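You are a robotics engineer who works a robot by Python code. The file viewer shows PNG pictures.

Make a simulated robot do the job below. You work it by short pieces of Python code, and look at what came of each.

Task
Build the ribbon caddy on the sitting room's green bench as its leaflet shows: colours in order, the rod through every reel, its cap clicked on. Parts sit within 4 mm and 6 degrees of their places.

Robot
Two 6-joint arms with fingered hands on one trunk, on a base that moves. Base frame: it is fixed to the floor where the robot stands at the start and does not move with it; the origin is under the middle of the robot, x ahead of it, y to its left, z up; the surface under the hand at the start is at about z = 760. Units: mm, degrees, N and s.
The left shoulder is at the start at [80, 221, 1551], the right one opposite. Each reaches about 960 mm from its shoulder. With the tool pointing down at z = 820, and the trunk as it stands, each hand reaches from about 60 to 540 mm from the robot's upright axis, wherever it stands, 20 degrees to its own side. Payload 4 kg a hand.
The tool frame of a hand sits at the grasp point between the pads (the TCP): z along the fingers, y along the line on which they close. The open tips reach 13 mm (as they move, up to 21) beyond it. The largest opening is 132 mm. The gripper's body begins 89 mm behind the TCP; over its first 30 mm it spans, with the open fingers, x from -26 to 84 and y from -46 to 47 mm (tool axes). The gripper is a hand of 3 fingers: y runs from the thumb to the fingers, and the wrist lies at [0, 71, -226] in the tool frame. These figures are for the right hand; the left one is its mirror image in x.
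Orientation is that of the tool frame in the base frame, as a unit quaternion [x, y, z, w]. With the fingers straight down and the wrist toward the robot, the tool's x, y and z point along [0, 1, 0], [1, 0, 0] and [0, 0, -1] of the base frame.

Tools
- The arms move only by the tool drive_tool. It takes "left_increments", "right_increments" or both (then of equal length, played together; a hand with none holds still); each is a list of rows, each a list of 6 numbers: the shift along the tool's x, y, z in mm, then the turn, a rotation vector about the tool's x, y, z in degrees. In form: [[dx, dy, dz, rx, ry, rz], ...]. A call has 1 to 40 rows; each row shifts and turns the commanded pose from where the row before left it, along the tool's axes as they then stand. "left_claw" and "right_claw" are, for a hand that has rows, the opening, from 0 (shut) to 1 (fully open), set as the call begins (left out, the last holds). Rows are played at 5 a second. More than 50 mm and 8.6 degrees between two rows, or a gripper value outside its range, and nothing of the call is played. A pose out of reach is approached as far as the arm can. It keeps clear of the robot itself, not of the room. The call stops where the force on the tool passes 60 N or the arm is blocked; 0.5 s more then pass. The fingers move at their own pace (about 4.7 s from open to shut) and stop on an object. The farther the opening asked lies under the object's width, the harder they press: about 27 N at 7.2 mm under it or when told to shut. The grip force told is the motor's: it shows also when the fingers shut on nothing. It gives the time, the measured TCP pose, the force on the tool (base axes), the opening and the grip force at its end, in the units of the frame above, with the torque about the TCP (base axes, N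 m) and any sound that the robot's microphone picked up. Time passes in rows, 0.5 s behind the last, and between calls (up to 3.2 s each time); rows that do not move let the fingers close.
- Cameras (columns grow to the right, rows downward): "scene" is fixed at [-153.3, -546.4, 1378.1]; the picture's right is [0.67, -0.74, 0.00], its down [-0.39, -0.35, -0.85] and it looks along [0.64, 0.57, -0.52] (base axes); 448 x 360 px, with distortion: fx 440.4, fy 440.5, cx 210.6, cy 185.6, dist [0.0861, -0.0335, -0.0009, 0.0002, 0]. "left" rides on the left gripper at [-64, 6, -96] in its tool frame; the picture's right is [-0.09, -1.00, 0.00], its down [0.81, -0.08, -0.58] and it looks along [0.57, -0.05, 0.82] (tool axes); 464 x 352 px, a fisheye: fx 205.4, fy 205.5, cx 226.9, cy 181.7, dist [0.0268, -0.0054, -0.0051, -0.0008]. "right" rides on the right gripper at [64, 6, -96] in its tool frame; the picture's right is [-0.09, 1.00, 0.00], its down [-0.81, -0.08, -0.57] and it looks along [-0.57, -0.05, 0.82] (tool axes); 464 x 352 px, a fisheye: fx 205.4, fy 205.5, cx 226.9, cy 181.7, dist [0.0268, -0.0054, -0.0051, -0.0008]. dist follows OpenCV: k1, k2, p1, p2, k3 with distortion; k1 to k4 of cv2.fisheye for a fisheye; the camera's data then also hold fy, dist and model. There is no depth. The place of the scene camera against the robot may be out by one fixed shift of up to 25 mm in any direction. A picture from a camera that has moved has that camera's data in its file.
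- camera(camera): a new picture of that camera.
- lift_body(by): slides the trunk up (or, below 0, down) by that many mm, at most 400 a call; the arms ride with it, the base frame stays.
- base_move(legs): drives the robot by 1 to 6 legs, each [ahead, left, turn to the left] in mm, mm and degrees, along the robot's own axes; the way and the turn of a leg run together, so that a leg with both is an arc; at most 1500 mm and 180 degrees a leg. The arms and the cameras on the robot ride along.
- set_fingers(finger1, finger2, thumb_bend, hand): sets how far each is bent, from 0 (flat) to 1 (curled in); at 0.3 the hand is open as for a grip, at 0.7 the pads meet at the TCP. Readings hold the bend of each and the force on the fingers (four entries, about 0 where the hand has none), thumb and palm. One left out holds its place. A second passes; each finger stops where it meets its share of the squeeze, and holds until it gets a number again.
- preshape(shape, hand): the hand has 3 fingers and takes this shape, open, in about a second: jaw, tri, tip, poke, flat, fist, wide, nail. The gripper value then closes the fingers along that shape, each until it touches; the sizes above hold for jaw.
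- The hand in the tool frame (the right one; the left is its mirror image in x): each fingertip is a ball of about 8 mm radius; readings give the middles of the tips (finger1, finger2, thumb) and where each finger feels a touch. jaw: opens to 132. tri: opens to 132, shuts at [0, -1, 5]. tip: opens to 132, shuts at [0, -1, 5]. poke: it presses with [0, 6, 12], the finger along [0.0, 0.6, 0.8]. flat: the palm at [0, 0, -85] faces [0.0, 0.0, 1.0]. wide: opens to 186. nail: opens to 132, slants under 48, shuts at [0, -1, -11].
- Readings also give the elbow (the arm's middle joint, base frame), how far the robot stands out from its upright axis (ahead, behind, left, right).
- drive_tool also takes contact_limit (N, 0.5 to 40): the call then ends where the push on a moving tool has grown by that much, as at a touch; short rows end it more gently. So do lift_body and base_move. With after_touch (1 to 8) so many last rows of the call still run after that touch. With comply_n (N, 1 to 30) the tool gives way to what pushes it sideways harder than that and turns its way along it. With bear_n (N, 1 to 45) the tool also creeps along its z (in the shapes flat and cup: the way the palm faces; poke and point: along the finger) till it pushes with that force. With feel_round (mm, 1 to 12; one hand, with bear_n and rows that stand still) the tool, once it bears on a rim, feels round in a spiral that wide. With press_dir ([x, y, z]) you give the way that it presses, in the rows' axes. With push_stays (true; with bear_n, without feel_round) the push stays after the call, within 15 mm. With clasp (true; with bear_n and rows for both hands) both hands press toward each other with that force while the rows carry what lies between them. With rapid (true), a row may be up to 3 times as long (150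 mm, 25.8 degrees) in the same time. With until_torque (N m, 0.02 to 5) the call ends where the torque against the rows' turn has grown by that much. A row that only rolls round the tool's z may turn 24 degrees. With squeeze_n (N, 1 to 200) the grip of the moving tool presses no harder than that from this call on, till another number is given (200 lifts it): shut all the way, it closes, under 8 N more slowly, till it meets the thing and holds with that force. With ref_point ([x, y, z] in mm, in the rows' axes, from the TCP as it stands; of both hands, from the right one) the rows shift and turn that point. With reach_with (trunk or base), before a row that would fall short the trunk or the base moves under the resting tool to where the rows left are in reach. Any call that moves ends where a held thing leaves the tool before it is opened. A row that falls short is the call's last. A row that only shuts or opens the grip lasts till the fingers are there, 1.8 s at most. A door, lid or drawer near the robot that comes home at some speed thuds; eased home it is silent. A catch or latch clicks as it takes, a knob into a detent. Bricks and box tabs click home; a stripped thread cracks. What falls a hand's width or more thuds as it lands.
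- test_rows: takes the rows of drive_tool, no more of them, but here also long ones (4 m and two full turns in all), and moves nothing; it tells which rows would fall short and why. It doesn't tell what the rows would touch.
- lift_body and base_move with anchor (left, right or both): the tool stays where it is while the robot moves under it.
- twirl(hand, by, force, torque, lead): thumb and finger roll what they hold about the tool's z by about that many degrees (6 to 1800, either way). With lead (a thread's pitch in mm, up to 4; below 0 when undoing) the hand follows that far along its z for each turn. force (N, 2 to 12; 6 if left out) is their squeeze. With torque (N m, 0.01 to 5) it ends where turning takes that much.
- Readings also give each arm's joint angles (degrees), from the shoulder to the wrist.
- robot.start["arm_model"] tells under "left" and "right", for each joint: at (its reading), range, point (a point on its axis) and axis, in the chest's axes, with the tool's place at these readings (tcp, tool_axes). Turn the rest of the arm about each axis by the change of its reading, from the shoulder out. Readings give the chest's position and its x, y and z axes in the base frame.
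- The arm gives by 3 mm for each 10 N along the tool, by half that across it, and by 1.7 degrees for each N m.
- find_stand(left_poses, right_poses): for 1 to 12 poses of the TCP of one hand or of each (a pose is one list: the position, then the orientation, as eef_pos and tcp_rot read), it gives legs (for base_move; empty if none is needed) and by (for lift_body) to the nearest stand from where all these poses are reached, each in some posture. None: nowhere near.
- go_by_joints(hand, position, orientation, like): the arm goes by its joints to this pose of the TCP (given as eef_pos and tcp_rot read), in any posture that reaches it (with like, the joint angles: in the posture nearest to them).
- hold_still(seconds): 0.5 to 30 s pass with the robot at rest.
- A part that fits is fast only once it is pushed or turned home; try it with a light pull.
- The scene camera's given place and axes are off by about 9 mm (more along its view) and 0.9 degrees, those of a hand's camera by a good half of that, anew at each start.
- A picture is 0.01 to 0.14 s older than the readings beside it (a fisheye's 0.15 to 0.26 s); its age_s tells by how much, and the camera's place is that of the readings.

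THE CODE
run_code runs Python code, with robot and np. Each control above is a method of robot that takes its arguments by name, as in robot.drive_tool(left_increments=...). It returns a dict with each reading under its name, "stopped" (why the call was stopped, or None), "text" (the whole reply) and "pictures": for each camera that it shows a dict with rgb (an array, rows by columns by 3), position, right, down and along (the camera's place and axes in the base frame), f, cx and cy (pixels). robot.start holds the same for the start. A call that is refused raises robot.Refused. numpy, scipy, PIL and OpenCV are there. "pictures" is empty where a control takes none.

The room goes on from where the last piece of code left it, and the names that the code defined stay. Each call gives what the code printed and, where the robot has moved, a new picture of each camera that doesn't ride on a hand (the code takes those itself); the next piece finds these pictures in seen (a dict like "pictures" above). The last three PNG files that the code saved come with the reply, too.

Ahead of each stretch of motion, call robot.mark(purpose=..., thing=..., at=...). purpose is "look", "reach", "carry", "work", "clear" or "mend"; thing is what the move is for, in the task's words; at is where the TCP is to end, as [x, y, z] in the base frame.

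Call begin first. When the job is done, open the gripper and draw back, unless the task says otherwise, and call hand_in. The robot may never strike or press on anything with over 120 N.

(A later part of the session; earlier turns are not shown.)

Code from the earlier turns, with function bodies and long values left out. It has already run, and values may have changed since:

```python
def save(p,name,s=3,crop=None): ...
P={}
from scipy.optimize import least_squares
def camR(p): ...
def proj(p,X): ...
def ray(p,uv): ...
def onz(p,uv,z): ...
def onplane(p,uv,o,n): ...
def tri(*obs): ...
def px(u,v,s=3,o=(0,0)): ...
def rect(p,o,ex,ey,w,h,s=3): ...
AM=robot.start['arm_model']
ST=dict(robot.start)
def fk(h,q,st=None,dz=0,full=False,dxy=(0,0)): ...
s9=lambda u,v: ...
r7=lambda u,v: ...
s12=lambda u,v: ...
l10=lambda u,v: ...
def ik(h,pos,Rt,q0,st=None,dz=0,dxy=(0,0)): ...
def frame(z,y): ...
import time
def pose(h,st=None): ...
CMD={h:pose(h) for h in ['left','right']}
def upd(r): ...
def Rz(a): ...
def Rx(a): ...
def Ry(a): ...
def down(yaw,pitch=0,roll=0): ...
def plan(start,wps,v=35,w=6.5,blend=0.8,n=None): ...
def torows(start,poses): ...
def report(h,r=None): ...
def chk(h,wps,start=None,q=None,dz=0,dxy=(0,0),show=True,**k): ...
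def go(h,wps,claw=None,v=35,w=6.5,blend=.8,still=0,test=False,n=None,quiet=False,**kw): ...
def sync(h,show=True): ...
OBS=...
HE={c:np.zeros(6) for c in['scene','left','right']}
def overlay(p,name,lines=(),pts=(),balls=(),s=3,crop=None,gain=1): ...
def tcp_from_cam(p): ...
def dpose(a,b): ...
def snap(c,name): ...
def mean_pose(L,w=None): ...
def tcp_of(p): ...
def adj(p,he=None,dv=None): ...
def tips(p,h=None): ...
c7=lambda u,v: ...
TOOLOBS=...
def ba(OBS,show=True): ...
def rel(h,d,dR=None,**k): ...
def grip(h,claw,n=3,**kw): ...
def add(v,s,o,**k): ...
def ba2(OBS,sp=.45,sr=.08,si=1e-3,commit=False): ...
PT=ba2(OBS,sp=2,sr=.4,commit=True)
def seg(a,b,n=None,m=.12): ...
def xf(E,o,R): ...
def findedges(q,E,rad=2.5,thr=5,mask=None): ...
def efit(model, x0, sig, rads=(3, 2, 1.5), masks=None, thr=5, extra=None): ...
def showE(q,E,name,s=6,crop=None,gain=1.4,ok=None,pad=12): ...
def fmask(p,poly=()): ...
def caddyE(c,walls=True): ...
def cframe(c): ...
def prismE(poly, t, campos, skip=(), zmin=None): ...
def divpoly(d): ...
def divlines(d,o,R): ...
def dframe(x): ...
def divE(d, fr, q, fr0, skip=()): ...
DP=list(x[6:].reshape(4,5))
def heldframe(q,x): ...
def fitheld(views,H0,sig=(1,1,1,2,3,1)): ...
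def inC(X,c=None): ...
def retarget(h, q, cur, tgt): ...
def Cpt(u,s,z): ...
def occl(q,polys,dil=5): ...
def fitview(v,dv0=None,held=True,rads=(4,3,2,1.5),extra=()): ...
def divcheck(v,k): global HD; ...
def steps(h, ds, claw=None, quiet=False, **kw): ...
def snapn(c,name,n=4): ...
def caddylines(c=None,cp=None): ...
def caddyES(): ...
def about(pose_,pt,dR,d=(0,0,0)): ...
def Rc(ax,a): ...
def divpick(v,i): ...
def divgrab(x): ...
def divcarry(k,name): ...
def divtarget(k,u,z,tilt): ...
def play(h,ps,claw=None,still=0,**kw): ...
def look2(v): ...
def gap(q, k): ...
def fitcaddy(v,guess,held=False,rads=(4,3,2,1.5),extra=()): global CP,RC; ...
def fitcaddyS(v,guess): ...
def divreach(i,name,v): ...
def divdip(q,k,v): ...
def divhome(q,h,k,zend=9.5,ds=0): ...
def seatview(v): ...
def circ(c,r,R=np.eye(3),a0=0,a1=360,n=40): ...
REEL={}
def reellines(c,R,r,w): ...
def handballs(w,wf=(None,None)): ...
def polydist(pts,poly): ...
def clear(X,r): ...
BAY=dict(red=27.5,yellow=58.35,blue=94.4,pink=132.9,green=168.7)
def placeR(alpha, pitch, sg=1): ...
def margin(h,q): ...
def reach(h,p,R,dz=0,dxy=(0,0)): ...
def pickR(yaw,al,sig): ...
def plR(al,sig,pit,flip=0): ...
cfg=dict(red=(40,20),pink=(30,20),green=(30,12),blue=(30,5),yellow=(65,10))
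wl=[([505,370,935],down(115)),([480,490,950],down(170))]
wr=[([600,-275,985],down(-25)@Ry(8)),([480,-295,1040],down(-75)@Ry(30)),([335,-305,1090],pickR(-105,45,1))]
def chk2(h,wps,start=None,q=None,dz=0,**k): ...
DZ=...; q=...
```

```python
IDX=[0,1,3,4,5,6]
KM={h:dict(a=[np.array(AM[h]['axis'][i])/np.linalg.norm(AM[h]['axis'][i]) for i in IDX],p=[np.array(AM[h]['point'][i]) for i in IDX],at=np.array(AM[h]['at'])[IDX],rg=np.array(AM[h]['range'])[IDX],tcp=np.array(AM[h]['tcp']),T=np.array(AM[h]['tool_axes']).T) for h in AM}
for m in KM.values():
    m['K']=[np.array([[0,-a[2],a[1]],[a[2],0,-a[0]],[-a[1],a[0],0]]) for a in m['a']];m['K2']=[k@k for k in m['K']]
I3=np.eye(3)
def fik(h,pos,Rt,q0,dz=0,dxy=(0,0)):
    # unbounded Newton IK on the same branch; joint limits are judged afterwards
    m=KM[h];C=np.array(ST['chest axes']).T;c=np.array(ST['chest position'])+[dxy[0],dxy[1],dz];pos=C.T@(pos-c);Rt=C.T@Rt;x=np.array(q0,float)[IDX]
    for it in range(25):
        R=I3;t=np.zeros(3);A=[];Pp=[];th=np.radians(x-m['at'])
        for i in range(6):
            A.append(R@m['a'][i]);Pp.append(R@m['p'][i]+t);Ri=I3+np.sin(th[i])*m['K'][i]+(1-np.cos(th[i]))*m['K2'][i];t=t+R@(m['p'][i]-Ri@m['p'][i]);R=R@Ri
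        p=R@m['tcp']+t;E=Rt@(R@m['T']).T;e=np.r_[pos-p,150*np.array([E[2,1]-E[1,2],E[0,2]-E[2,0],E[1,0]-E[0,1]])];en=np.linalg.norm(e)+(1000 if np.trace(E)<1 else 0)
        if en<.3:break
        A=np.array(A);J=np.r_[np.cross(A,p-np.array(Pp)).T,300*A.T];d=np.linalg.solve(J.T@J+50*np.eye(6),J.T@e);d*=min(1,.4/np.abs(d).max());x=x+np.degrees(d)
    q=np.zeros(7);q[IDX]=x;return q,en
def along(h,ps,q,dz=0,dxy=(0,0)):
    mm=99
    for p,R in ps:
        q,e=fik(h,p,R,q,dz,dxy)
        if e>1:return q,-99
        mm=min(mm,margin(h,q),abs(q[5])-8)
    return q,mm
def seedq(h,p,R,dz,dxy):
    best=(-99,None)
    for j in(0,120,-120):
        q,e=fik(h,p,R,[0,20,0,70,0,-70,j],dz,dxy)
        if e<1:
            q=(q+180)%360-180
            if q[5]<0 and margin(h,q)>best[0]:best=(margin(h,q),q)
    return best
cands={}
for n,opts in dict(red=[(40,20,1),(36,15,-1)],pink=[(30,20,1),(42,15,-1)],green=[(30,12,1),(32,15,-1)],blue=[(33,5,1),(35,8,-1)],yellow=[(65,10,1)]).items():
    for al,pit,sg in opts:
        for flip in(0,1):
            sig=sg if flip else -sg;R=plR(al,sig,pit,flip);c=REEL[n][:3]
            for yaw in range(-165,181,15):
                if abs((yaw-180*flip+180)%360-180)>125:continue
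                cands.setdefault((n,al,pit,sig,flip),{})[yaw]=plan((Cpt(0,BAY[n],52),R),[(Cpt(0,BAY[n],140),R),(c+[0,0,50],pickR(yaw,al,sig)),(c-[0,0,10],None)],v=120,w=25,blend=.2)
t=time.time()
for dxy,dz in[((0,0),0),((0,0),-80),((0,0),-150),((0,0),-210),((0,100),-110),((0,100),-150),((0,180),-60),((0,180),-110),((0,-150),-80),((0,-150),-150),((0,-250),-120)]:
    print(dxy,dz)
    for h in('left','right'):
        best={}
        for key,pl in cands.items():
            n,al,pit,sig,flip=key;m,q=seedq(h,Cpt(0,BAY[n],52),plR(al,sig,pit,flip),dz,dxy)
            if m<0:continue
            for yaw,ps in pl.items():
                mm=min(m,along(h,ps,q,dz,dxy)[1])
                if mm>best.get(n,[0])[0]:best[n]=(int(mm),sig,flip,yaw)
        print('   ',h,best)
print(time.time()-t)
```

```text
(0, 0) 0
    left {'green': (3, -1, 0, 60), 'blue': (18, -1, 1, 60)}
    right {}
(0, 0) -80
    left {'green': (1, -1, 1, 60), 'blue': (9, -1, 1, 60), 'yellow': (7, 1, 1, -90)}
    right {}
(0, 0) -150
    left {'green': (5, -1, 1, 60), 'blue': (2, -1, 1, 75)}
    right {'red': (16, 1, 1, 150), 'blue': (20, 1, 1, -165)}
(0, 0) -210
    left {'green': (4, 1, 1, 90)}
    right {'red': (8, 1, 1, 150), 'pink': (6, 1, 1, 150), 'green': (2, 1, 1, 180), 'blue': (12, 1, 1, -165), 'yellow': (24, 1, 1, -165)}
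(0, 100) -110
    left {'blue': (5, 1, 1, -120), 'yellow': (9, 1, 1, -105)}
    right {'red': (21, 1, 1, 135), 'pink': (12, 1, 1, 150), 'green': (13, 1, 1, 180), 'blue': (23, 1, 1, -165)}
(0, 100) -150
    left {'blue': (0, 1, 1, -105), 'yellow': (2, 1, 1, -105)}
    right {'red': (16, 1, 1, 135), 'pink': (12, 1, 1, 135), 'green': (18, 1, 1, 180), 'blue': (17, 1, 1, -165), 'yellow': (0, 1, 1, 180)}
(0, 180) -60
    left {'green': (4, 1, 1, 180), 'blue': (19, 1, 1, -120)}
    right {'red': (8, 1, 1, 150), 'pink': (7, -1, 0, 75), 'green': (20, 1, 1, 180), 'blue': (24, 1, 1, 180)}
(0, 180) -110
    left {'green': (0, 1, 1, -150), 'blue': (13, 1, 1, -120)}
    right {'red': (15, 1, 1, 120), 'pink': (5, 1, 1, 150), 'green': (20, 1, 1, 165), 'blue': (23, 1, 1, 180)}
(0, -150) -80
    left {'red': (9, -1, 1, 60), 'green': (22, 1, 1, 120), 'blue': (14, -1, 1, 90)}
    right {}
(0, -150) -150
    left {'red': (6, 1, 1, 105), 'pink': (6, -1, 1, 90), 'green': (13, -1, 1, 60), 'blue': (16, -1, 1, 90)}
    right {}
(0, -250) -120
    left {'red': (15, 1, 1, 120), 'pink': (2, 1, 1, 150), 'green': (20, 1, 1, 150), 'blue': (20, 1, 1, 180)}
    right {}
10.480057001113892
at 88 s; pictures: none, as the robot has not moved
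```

```python
def go2(wl,wr,cl=None,cr=None,v=40,w=7,test=False,**kw):
    a=plan(CMD['left'],wl,v,w);b=plan(CMD['right'],wr,v,w);n=max(len(a),len(b))
    rl=torows(CMD['left'],a)+[[0.]*6]*(n-len(a));rr=torows(CMD['right'],b)+[[0.]*6]*(n-len(b))
    tx=robot.test_rows(left_increments=rl,right_increments=rr)['text']
    if test:print(n,tx);return
    if 'fall short' in tx: raise Exception(tx)
    if cl is not None:kw['left_claw']=cl
    if cr is not None:kw['right_claw']=cr
    r=upd(robot.drive_tool(left_increments=rl,right_increments=rr,**kw));CMD['left']=a[-1];CMD['right']=b[-1];report('left');report('right',r)
    if r['stopped'] or 'out of reach' in r['text']: sync('left');sync('right')
    return r
sync('right')
wl=[([512,370,930],down(115)),([503,478,925],down(183))]
wr=[([610,-255,945],down(20,8)),([520,-190,925],down(90,0)),([440,-40,990],down(150)@Ry(10)),([378,105,1070],pickR(195,65,1))]
chk('left',wl,show=False);q=chk('right',wr);go2(wl,wr,test=True)
print(reach('left',wl[-1][0],wl[-1][1],-220))
```

```text
sync [-3.72  0.23  1.9 ] [ 0.01 -0.07  0.01] rms 0.23725263416362663
min [ 21.   8.   0.  73.  24. -97.  77.] max [ 36.  14.   0.  82.  40. -58. 140.] err 0
[ 630. -268.  976.] [   4.   47.   29.   -4. -115.   -7.] X1
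[ 625. -265.  969.] [   4.   43.   35.   -6. -115.  -11.] X3
[ 619. -260.  959.] [   3.   38.   43.   -9. -115.  -17.] X2
[ 612. -256.  950.] [   2.   34.   49.  -12. -114.  -22.] 
[ 604. -251.  944.] [   1.   31.   53.  -15. -113.  -28.] 
[ 596. -245.  942.] [   0.   29.   56.  -18. -113.  -34.] 
[ 588. -239.  940.] [  -1.   27.   59.  -21. -112.  -39.] 
[ 580. -233.  938.] [  -3.   25.   61.  -24. -112.  -45.] 
[ 571. -227.  936.] [  -4.   23.   64.  -27. -110.  -50.] 
[ 563. -221.  935.] [  -5.   21.   66.  -30. -109.  -55.] 
[ 555. -215.  933.] [  -7.   19.   69.  -32. -107.  -60.] 
[ 547. -209.  931.] [  -8.   18.   71.  -34. -105.  -65.] 
[ 539. -203.  929.] [ -10.   16.   73.  -36. -103.  -70.] 
[ 530. -197.  927.] [ -11.   14.   76.  -38. -101.  -74.] 
[ 522. -189.  927.] [-13.  12.  78. -39. -99. -79.] 
[ 514. -177.  931.] [-15.  10.  81. -40. -98. -83.] 
[ 505. -162.  937.] [-18.   9.  83. -41. -97. -88.] 
[ 497. -146.  944.] [-20.   8.  86. -41. -97. -92.] 
[ 488. -130.  951.] [-23.   7.  88. -42. -96. -96.] 
[ 480. -114.  958.] [ -26.    6.   90.  -42.  -95. -101.] 
[471. -99. 965.] [ -28.    5.   92.  -42.  -95. -105.] 
[463. -83. 972.] [ -31.    5.   94.  -42.  -94. -109.] 
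[454. -67. 978.] [ -34.    4.   96.  -41.  -93. -114.] 
[446. -50. 986.] [ -36.    4.   97.  -41.  -93. -118.] 
[437. -33. 994.] [ -40.    4.   98.  -41.  -93. -122.] 
[ 429.  -14. 1004.] [ -43.    5.   99.  -42.  -93. -126.] 
[ 421.    6. 1015.] [ -47.    5.   99.  -42.  -93. -130.] 
[ 412.   25. 1026.] [ -50.    6.   99.  -43.  -94. -134.] 
[ 404.   45. 1037.] [ -54.    8.   99.  -44.  -94. -138.] 
[ 395.   65. 1048.] [ -57.    9.   99.  -44.  -94. -142.] 
[ 387.   84. 1058.] [ -60.   10.   99.  -44.  -94. -146.] 
[ 381.   99. 1066.] [ -62.   11.   98.  -44.  -93. -149.] 
[ 378.  105. 1070.] [ -63.   12.   98.  -44.  -93. -151.] 
31 right hand would fall short: row 2 (row 2: joint 5 at its end (1 is at the shoulder); short by 10.0 mm and 5.0 degrees; another posture of the arm reaches the last pose; with reach_with the robot looks for a place from which the rows are in reach)
left fingertips at the last pose, as now bent (base frame): [[489.0, 489.0, 920.0], [489.0, 465.0, 920.0], [520.0, 479.0, 921.0]]
right fingertips at the last pose, as now bent (base frame): [[310.0, 73.0, 1070.0], [304.0, 94.0, 1060.0], [451.0, 123.0, 1066.0]]
(np.float64(17.852765486511345), array([ 35.64,  15.23,   0.  , 110.88,  20.26, -90.83, 154.15]))
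at 88 s; pictures: scene
```

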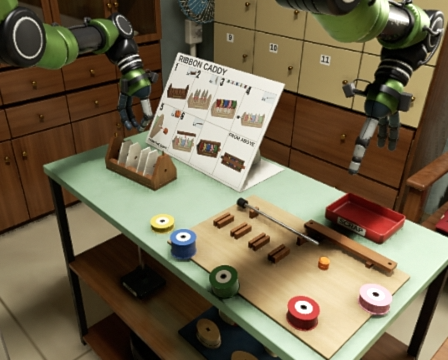

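```python
wr=[([622,-260,952],down(8,14)),([520,-180,925],down(90,0))]
robot.mark(purpose='reach',thing='yellow reel',at=[381,84,778])
go2(wl,wr,cl=.7,cr=.8)
save(snap('right','R1'),'a.png')
go('right',[([445,-20,905],down(150)@Ry(10)),([368,133,884],pickR(195,65,1))],claw=.6,v=40,w=7)
save(snap('right','R2'),'b.png');save(snap('left','L31'),'c.png')
```

```text
Traceback (most recent call last):
  File "code46", line 4, in <module>
    go2(wl,wr,cl=.7,cr=.8)
    ~~~^^^^^^^^^^^^^^^^^^^
  File "code45", line 7, in go2
    if 'fall short' in tx: raise Exception(tx)
                           ^^^^^^^^^^^^^^^^^^^
Exception: right hand would fall short: row 2, 3, 5, 7 (row 2: joint 5 at its end (1 is at the shoulder); short by 9.0 mm and 5.0 degrees; another posture of the arm reaches the last pose; with reach_with the robot looks for a place from which the rows are in reach)
left fingertips at the last pose, as now bent (base frame): [[489.0, 489.0, 920.0], [489.0, 465.0, 920.0], [520.0, 479.0, 921.0]]
right fingertips at the last pose, as now bent (base frame): [[508.0, -106.0, 920.0], [532.0, -106.0, 920.0], [520.0, -255.0, 921.0]]
at 88 s; pictures: scene
```

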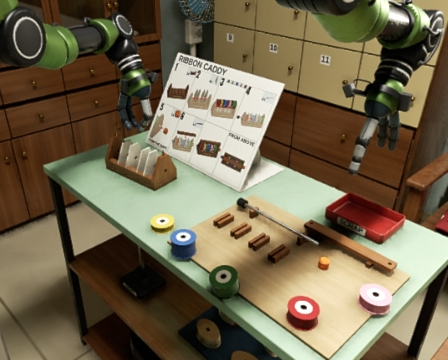

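```python
def jwps(h,p,R,n=6,q0=None,qg=None):
    q0=np.array(ST[h+'_joint angles']) if q0 is None else q0
    q0,_=fik(h,*CMD[h],q0);q=q0
    if qg is None:
        for a,b in plan(CMD[h],[(p,R)],v=60,w=12):q,e=fik(h,a,b,q)
    else:q,e=fik(h,np.array(p,float),R,qg)
    print('q',np.round(q0),np.round(q),e)
    return [fk(h,q0+(q-q0)*k/n) for k in range(1,n)]+[(np.array(p,float),R)]
wr=[([640,-266,955],down(3,14)),([625,-250,930],down(25,16))]+[([520,-180,925],down(90,0))]
chk('right',wr);go2(wl,wr,test=True)
```

```text
[ 634. -269.  976.] [   4.   46.   31.   -3. -115.   -5.] X1
[ 636. -268.  968.] [   4.   40.   41.   -4. -115.   -7.] 
[ 638. -266.  958.] [   4.   35.   48.   -4. -112.   -9.] 
[ 636. -262.  949.] [   4.   33.   52.   -6. -110.  -13.] 
[ 632. -258.  942.] [   4.   31.   53.   -8. -108.  -19.] 
[ 627. -253.  935.] [   3.   30.   54.  -10. -106.  -25.] 
[ 621. -247.  931.] [   2.   28.   56.  -13. -105.  -30.] 
[ 611. -241.  929.] [   1.   27.   58.  -16. -106.  -36.] 
[ 601. -234.  929.] [  -0.   25.   60.  -19. -106.  -41.] 
[ 591. -227.  928.] [  -2.   24.   63.  -22. -106.  -46.] 
[ 581. -221.  928.] [  -3.   22.   65.  -25. -105.  -51.] 
[ 571. -214.  927.] [  -5.   20.   67.  -28. -105.  -56.] 
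[ 561. -207.  927.] [  -7.   19.   69.  -30. -104.  -61.] 
[ 551. -200.  926.] [  -9.   17.   72.  -33. -103.  -65.] 
[ 540. -194.  926.] [ -10.   15.   74.  -35. -102.  -70.] 
[ 531. -187.  926.] [ -12.   13.   76.  -37. -100.  -74.] 
[ 523. -182.  925.] [-14.  12.  77. -38. -99. -77.] 
[ 520. -180.  925.] [-14.  12.  78. -39. -99. -79.] 
17 every row is in reach
left fingertips at the last pose, as now bent (base frame): [[489.0, 489.0, 920.0], [489.0, 465.0, 920.0], [520.0, 479.0, 921.0]]
right fingertips at the last pose, as now bent (base frame): [[508.0, -106.0, 920.0], [532.0, -106.0, 920.0], [520.0, -255.0, 921.0]]
at 88 s; pictures: scene
```

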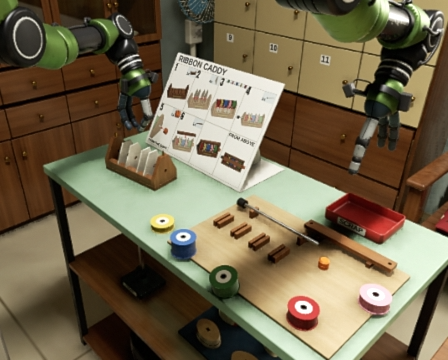

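```python
robot.mark(purpose='reach',thing='yellow reel',at=[381,84,778])
go2(wl,wr,cl=.7,cr=.8)
save(snap('right','R1'),'a.png')
go('right',[([445,-20,905],down(150)@Ry(10)),([368,133,884],pickR(195,65,1))],claw=.6,v=40,w=7)
save(snap('right','R2'),'b.png');save(snap('left','L31'),'c.png');snapn('scene','S31');print(ST['right_fingertips'])
```

```text
left t 92.4 pos [503.6 477.6 925.2] err [ 0.6 -0.4  0.2] rerr [-0.17  0.16 -0.08] F [0.5, -0.1, 0.5] T [0.01, -0.04, 0.01] w 92.5 g 0.1 ff [0.0, 0.1, 0.0, 0.0, 0.1, 0.1] stop None
right t 92.4 pos [ 519.8 -179.4  924.7] err [-0.2  0.6 -0.3] rerr [ 0.    0.   -0.11] F [0.1, -0.5, -0.6] T [0.0, 0.01, 0.02] w 106.1 g 0.0 ff [0.1, 0.1, 0.0, 0.1, 0.0, 0.1] stop None
   > left joints allow a turn about the tool's z of: [120.0, -20.0]
   > right joints allow a turn about the tool's z of: [30.0, -90.0]
right t 96.6 pos [367.3 132.1 882.7] err [-0.7 -0.9 -1.3] rerr [-0.17  0.24  0.09] F [-0.1, 1.0, 0.6] T [-0.04, 0.01, -0.01] w 78.8 g 0.1 ff [0.0, 0.1, 0.0, 0.0, 0.0, 0.0] stop None
   > right joints allow a turn about the tool's z of: [50.0, -30.0]
[[11.5, 47.6, 6.1], [-12.4, 46.6, 5.9], [0.2, -48.3, 4.3]]
at 97 s; pictures: scene, a.png, b.png, c.png
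```

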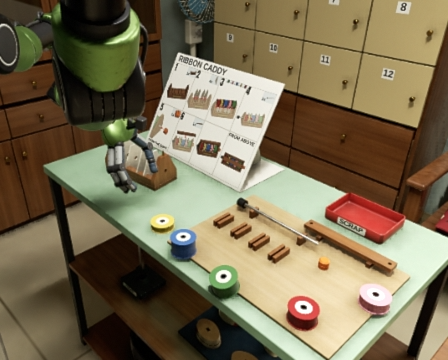

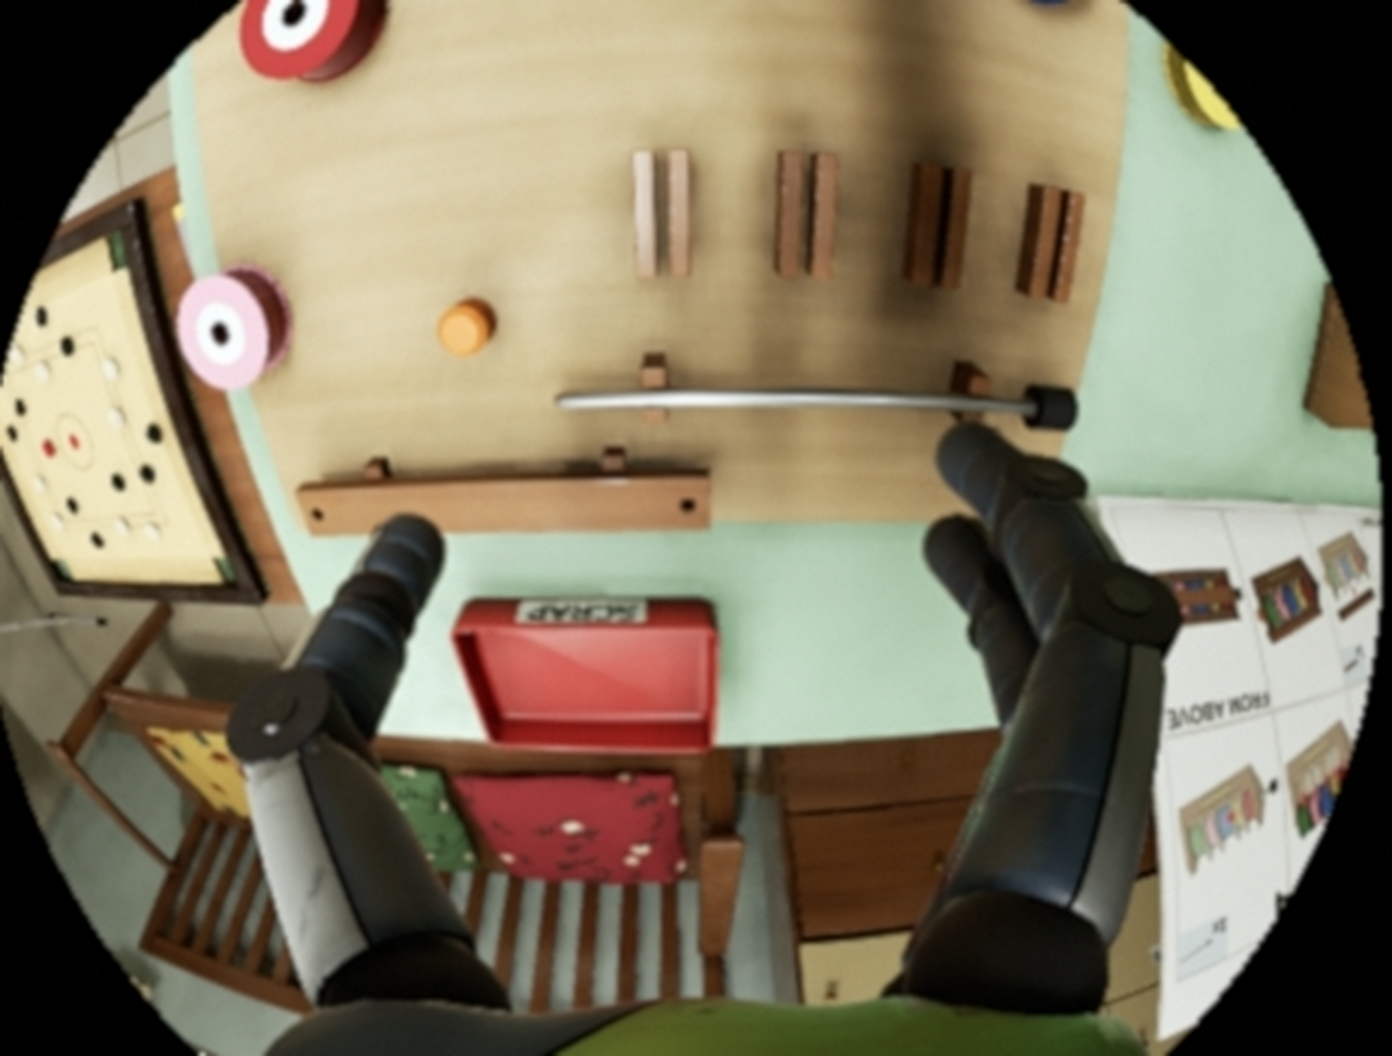

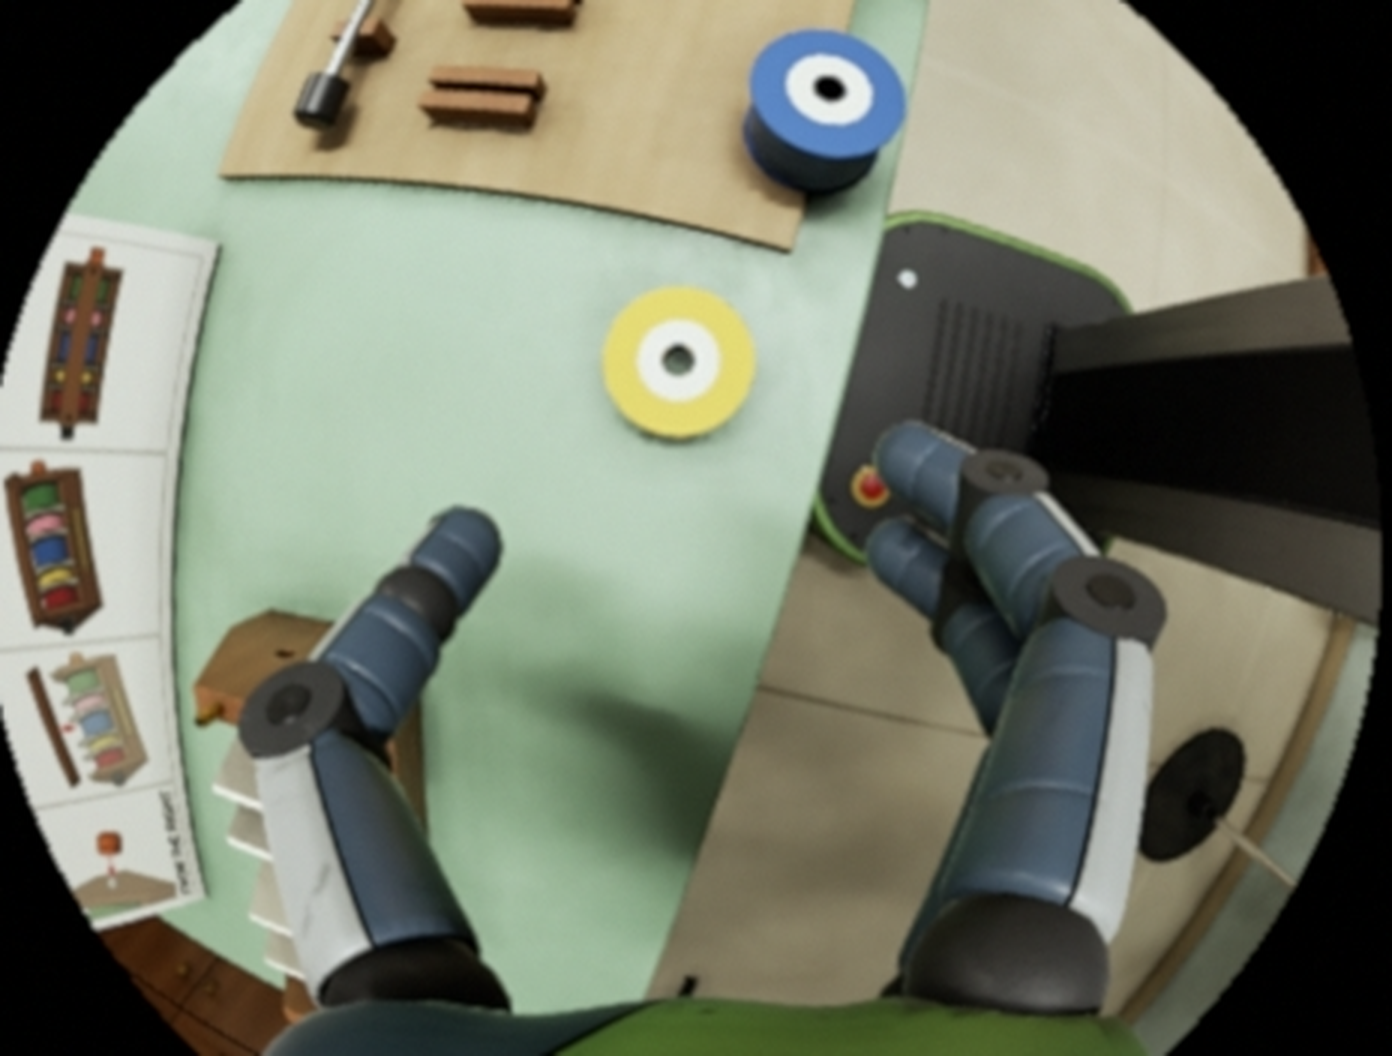

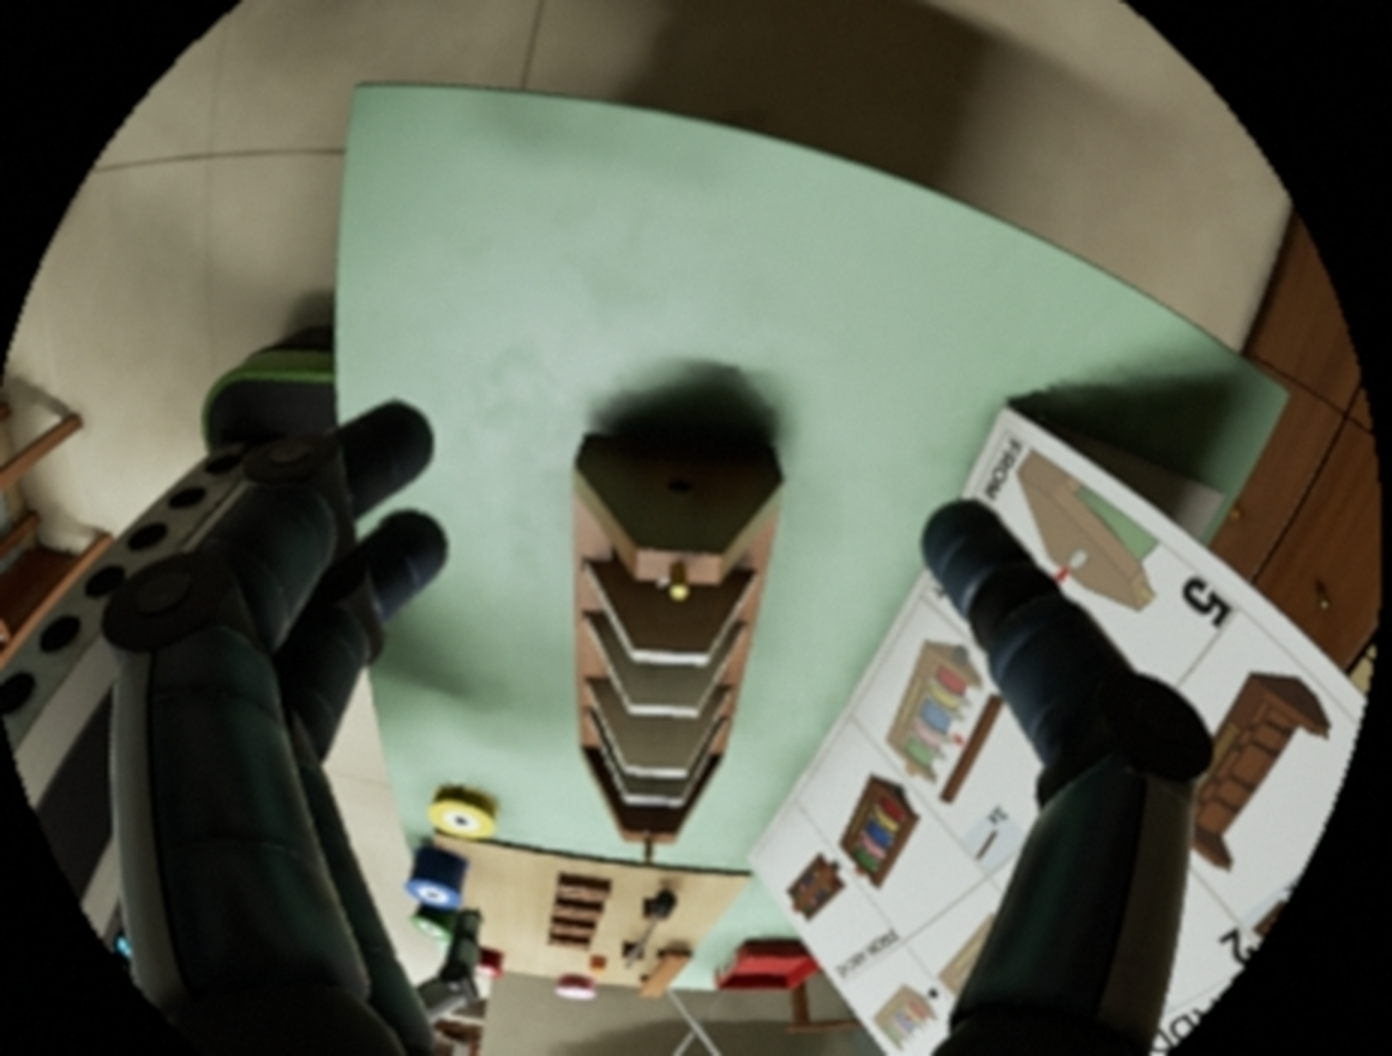

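```python
r=upd(robot.lift_body(by=-220,anchor='both'));print(r['text'])
sync('left');sync('right')
p=snap('right','R3')
overlay(p,'a.png',s=6,crop=(115,85,355,225),gain=1.4);
add('R1',3,(0,0),red=(293,13),pink=(220,332),cap=(461,332),rodtip=(557,401),h1=(687,505),h2=(318,514),BR=(1095,498),g1=(1226,509),g2=(1305,513))
add('R2',3,(0,0),yellow=(678,359),blue=(829,87),mat3=(792,248),mat4=(220,175),BR=(218,241),g1=(166,452),g2=(160,634))
add('L26',3,(0,0),pink=(1230,431),cap=(984,293),rodtip=(893,152),green=(599,753),yellow=(122,573))
add('L31',3,(0,0),tc=(356,85),BR=(748,856),yellow=(461,821),blue=(432,895),g1=(798,800),g2=(851,718))
for v in['R1','R2']:
    q=adj(P[v]);print(v,{n:np.round(proj(q,PT[n])-uv,1).tolist() for n,uv in OBS[v].items()})
```

```text
clock: 100.3
left_eef_pos: [503.2, 477.8, 925.2]
left_tcp_rot: [0.725, -0.689, 0.0, 0.002]
left_wrist_force: [0.1, -0.4, -0.6]
left_ft_torque: [0.0, -0.05, 0.01]
left_grip_width: 92.5
left_grasp_force: 0.0
left_shape: jaw
left_bend: [0.42, 0.42, 0.42]
left_finger forces: [0.0, 0.0, 0.1, 0.1, 0.1, 0.0]
left_fingertips: [[-11.6, 54.5, 5.7], [11.9, 54.1, 5.2], [-0.2, -55.2, 3.5]]
left_joint angles: [35.7, 15.1, 0.0, 111.5, 20.3, -91.3, 154.2]
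left_elbow: [188.8, 297.8, 978.6]
right_eef_pos: [369.0, 132.6, 886.3]
right_tcp_rot: [0.775, -0.594, 0.171, 0.132]
right_wrist_force: [-0.4, -0.5, 0.9]
right_ft_torque: [-0.02, 0.0, -0.01]
right_grip_width: 78.9
right_grasp_force: 0.0
right_shape: jaw
right_bend: [0.46, 0.46, 0.46]
right_finger forces: [0.1, 0.1, 0.0, 0.0, 0.1, 0.0]
right_fingertips: [[11.7, 46.3, 5.1], [-12.4, 46.6, 5.9], [0.2, -48.3, 4.3]]
right_joint angles: [-65.5, 16.3, 0.0, 98.4, -45.1, -98.3, -152.3]
right_elbow: [139.2, -92.4, 981.3]
trunk travel left (down, up): [-584.0, 256.0]
robot x, y, heading: [-0.4, -2.5, 0.0]
stands out: [580.0, 290.0, 567.0, 314.0]
chest position: [2.9, 2.4, 1330.3]
chest axes: [[1.0, 0.0, -0.0018], [0.0, 1.0, -0.0017], [0.0018, 0.0017, 1.0]]
sync [ 0.31  0.02 -0.17] [ 0.21 -0.18  0.05] rms 0.25047116859306295
sync [-0.43  0.37 -2.21] [-0.05 -0.17 -0.  ] rms 0.2555225373599453
R1 {'red': [-1.4, -1.7], 'pink': [-1.7, -1.5], 'cap': [-1.2, -2.0], 'rodtip': [-2.2, -1.5], 'h1': [-1.3, -1.1], 'h2': [-1.9, -1.6], 'BR': [0.5, -1.3], 'g1': [-1.3, 0.1], 'g2': [-1.4, -0.1]}
R2 {'yellow': [0.4, -4.0], 'blue': [1.1, -3.7], 'mat3': [-1.7, -4.3], 'mat4': [-0.9, -2.5], 'BR': [-0.7, -2.3], 'g1': [-2.0, -2.2], 'g2': [-2.7, -2.0]}
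at 100 s; pictures: scene, a.png
```

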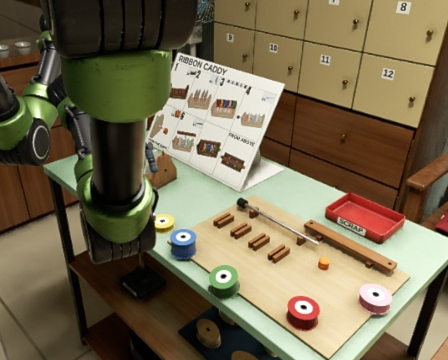

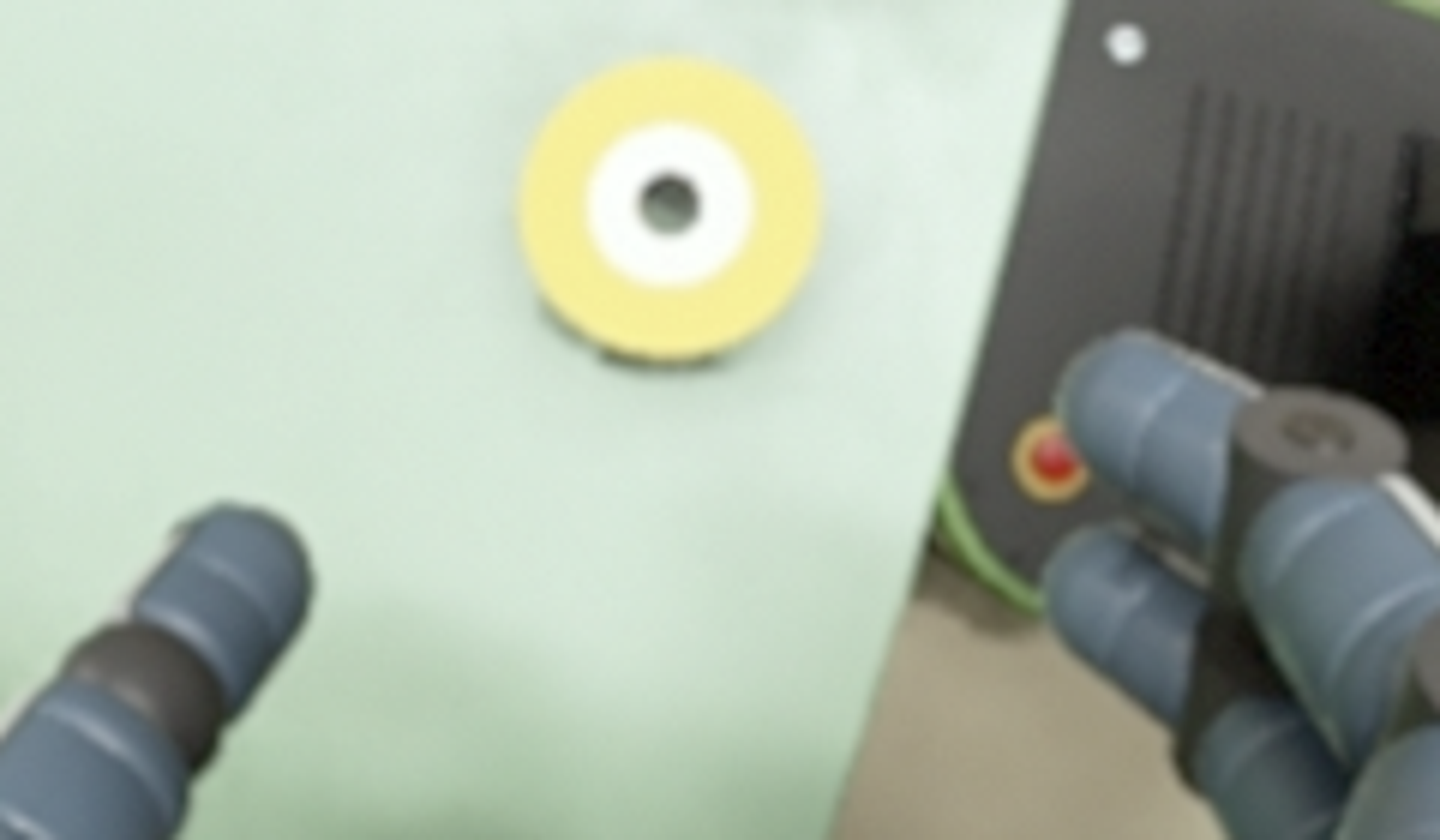

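```python
for vl,vr,L in[('L2','R2',[((318,460),(1003,473),-20.5),((183,595),(1108,598),-22),((1150,722),(292,710),-10),((425,447),(917,463),-12),((438,551),(905,555),12),((937,542),(458,549),0)]),('L1','right0',[((243,462),(1062,476),-20.5),((180,597),(1110,598),-22),((1125,714),(300,705),-10)])]:
    q=adj(P[vl]);o,R=q['T']
    for a,b,x in L:
        X=R.T@(onplane(q,px(*a),o+R[:,0]*x,R[:,0])-o);print(X);TOOLOBS.append((vr,X*[-1,1,1],px(*b)))
A4=ba2(OBS,sp=1.5,sr=.3)
print({n:np.round(A4[n]-PT[n],1).tolist() for n in['yellow','blue','green','red','pink','cap','h1','rodtip','BR','mat3','mat4','s1f','s4f']})
vs=['right0','R1','R2']
def f(x,det=False):
    r=[]
    for i,v in enumerate(vs):
        q=adj(P[v],x[:6],x[6+6*i:12+6*i]);e=np.array([proj(q,(A4[n]+PT[n])/2)-uv for n,uv in OBS[v].items()]);r.append(e.ravel()/.6)
        t=[proj(q,q['T'][0]+q['T'][1]@Xt)-uv for v2,Xt,uv in TOOLOBS if v2==v];r+=[k/1. for k in t]
        if det:print(v,x[6+6*i:12+6*i],e.std(),np.round(t,1).tolist())
    return np.concatenate(r+[x[:6]/[3,3,4,.4,.4,.4],x[6:]/np.tile([1.5]*3+[.3]*3,3)])
s=least_squares(f,np.zeros(24));f(s.x,True);print(s.x[:6]);HE['right']=s.x[:6]
for i,v in enumerate(vs):P[v]['dv']=s.x[6+6*i:12+6*i]
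```

```text
[-20.5   53.68 -18.49]
[-22.    53.7  -50.56]
[-10.   -59.61 -50.1 ]
[-12.    45.97   3.36]
[12.   47.45  5.82]
[ -0.   -49.06   4.03]
[-20.5   66.61 -19.85]
[-22.    53.88 -50.92]
[-10.   -55.79 -48.4 ]
scene0 [0. 0. 0. 0. 0. 0.] 0.24 {}
right0 [ 0.31 -1.22  0.04 -0.08 -0.07  0.16] 0.31 {}
left0 [-0.41 -0.15 -0.66  0.1   0.23  0.1 ] 0.19 {}
L1 [-0.08 -0.53 -0.36 -0.03  0.03  0.06] 0.2 {}
L2 [ 1.49  1.65  0.46  0.11 -0.37 -0.54] 0.31 {'BR': 0.9}
L3 [ 0.74  1.6   0.55  0.37 -0.15 -0.26] 0.3 {}
L4 [-0.96  0.43  0.46  0.07 -0.05  0.04] 0.23 {}
L5 [-0.1  -0.39  0.37 -0.04 -0.2   0.18] 0.19 {}
L8 [-0.21 -0.7   1.13 -0.29  0.19  0.1 ] 0.25 {}
L7 [ 0.05  0.57 -0.58 -0.16 -0.03  0.  ] 0.26 {}
R1 [ 0.29  0.57 -1.04 -0.25  0.11 -0.1 ] 0.36 {'BR': 1.1}
R2 [-0.52 -1.79  0.72  0.18 -0.06  0.05] 0.29 {}
L26 [-0.3   0.57 -0.2  -0.1   0.2   0.12] 0.22 {}
L31 [-0.09 -0.45 -0.9   0.09 -0.    0.04] 0.2 {}
cost 124.13504778035859 I [ 0.  0. -0.  0.] [[ -1.63  12.53 -23.58   0.56   0.1   -0.34]
 [ -0.46   0.08   9.4    0.28   0.01   0.22]
 [ -0.53  -1.92  -5.7   -0.13  -0.12   0.09]]
{'yellow': [0.6, 1.2, 0.4], 'blue': [0.5, 0.8, 0.2], 'green': [0.7, 1.9, -0.3], 'red': [-0.1, 1.2, 0.2], 'pink': [-0.3, 0.6, 0.3], 'cap': [-0.3, 0.4, 0.4], 'h1': [-0.2, 0.3, 0.2], 'rodtip': [-0.4, 0.7, 0.4], 'BR': [0.5, -0.2, -0.3], 'mat3': [-1.6, 0.5, -1.7], 'mat4': [0.0, 0.0, -0.0], 's1f': [0.3, 0.4, 0.1], 's4f': [0.4, 0.4, 0.0]}
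right0 [ 0.53 -1.35 -0.18 -0.09  0.02  0.26] 0.2962944694443432 [[3.2, 0.7], [-0.6, -0.1], [2.1, -0.9]]
R1 [ 0.32  0.19 -0.94 -0.25  0.11 -0.03] 0.42283159872397924 []
R2 [-0.49 -1.83  0.59  0.05 -0.09  0.13] 0.484900408133311 [[-0.0, 1.5], [-0.8, -0.7], [-3.0, 0.0], [-1.0, 0.0], [-0.0, -0.3], [0.0, -0.1]]
[-0.54 -1.9  -5.59 -0.11 -0.1   0.14]
at 100 s; pictures: none, as the robot has not moved
```

```python
def rframe(x): return np.array(x[:3]),Rx(x[3])@Ry(x[4])
def faceE(c,R,r=(28,15.2,5.4)): return np.r_[circ(c,r[0],R,n=60),circ(c,r[1],R,n=40),circ(c,r[2],R,n=12)]
def fitreel(v,c0,tilt=(0,0),st=.01,sz=1.,name='a.png',mask=None):
    q=adj(P[v]);x=efit(lambda x:[(q,faceE(*rframe(x),r=(28,x[5],x[6])))],np.r_[c0,tilt,15.2,5.4],[3,3,sz,st,st,.3,.3],rads=(5,3,2,1.5),masks=[mask])
    print('reel',x,efit.sd,efit.res,'true-cmd',dpose(q['T'],q['cmd'])[:3]);showE(q,faceE(*rframe(x),r=(28,x[5],x[6])),name,pad=45,s=6,ok=efit.M[0][2]);return x,q
x,q=fitreel('R3',REEL['yellow'][:3],name=None)
G=np.array([0,0,5.]);Rg=down(195)@Rx(2)@Ry(25);print(Rg[:,1])
tg=x[:3]-(q['T'][0]-q['cmd'][0])*.5+[0,0,-16+12.5]-Rg@G;print(tg)
go('right',[(tg-Rg[:,2]*10+[0,0,10],Rg),(tg+[0,0,4],Rg,8)],claw=.53,v=30)
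snap('right','R4');x,q=fitreel('R4',x[:3]);o,R=q['T'];print('reel top in tool',R.T@(x[:3]-o),[t[0] for t in tips(P['R4'])])
```

```text
reel [383.52  85.36 775.95   0.     0.    15.24   5.49] [0.09 0.1  0.53 0.01 0.01 0.09 0.14] 0.11603617466032798 true-cmd [0.3  0.22 1.1 ]
[-0.97 -0.26 -0.03]
[382.67  87.25 776.42]
right t 102.2 pos [382.5  87.4 781.7] err [-0.17  0.15  1.28] rerr [-0.24 -0.07  0.27] F [-0.6, 1.0, 2.0] T [0.0, 0.11, -0.02] w 69.7 g 0.1 ff [0.0, 1.6, 0.0, 0.0, 0.0, 0.0] stop None
   > right_touch: [-, [-15.8, 43.5, 15.5], -]
   > right joints allow a turn about the tool's z of: [60.0, -20.0]
reel [382.82  85.17 773.67  -0.     0.    15.2    5.79] [0.05 0.05 0.2  0.01 0.01 0.06 0.09] 0.11904588854824871 true-cmd [-0.4   0.15  0.4 ]
reel top in tool [-0.95  0.3   7.45] [array([345.1 ,  64.41, 779.86]), array([340.01,  85.27, 770.04]), array([424.95,  97.62, 779.58])]
at 102 s; pictures: scene, a.png
```

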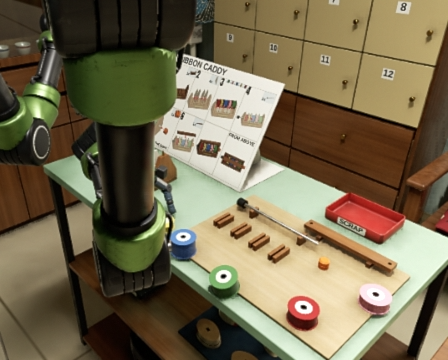

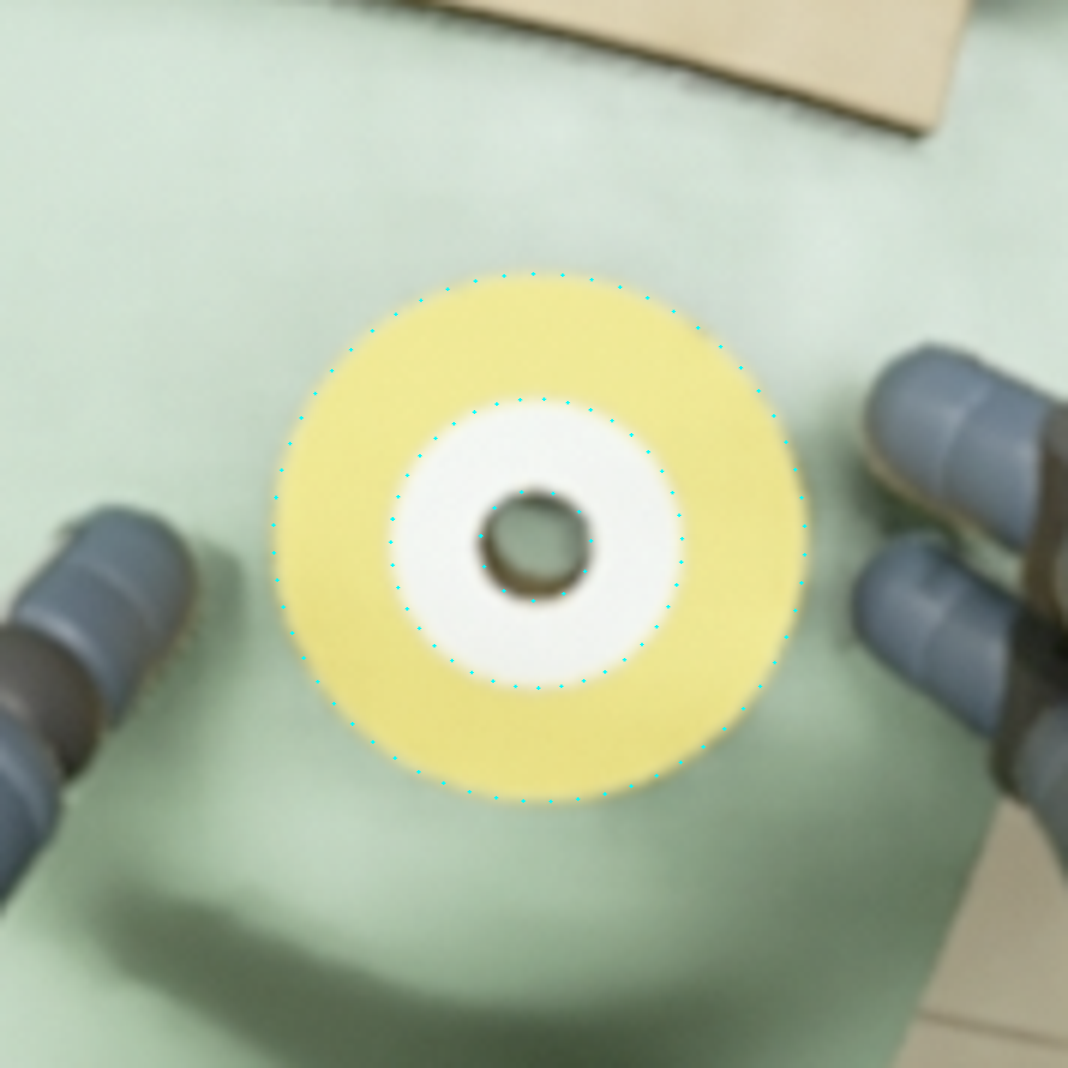

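```python
Rg=down(195)@Rx(-2.8)@Ry(14)
c=x[:3]-[-.4,.15,0];tg=c-Rg@G;tg[2]+=770.4-(tg+Rg@[-12,42,5.8])[2]
print(tg,[tg+Rg@f for f in([12,33,5.5],[-12,33,5.5],[0,-35,4.2])])
go('right',[(tg,Rg)],v=10,w=4)
grip('right',0,squeeze_n=10)
snap('right','R5');x,q=fitreel('R5',x[:3],st=5,sz=3,mask=fmask(P['R5']));o,R=q['T'];print('reel top in tool',R.T@(x[:3]-o))
```

```text
[383.14  86.25 776.87] [array([354.54,  65.16, 776.05]), array([348.24,  87.58, 770.25]), array([416.97,  94.27, 771.09])]
right t 103.7 pos [383.   85.4 777.4] err [-0.14 -0.85  0.53] rerr [-0.14 -0.03  0.23] F [-0.8, 1.5, 2.0] T [0.06, -0.11, 0.03] w 69.8 g 0.0 ff [0.0, 0.0, 0.0, 0.0, 2.0, 0.0] stop None
   > right_touch: [-, -, [-5.1, -48.0, 13.6]]
   > right joints allow a turn about the tool's z of: [60.0, -20.0]
right t 105.5 pos [382.8  85.  777.1] err [-0.34 -1.25  0.23] rerr [-0.07  0.04  0.06] F [0.9, -0.4, -0.4] T [0.03, -0.03, 0.01] w 49.1 g 10.3 ff [4.8, 4.8, 0.0, 0.0, 10.4, 0.0] stop None
   > left_mean force: [0.03, -0.09, 0.11]
   > right_mean force: [0.46, 0.32, 1.37]
   > right_touch: [[9.6, 25.9, 4.4], [-8.3, 26.0, 5.4], [-0.4, -27.1, 4.4]]
   > right joints allow a turn about the tool's z of: [60.0, -20.0]
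  tips [[12.6, 31.3, 4.7], [-11.8, 32.2, 4.7], [-0.7, -34.2, 3.6]]
reel [382.39  86.63 776.73  -0.47  -0.22  15.15   5.8 ] [0.06 0.11 0.36 0.63 0.56 0.06 0.09] 0.1234032878141848 true-cmd [-0.9  -0.08  0.  ]
reel top in tool [-0.42 -0.28  0.02]
at 106 s; pictures: scene, a.png
```

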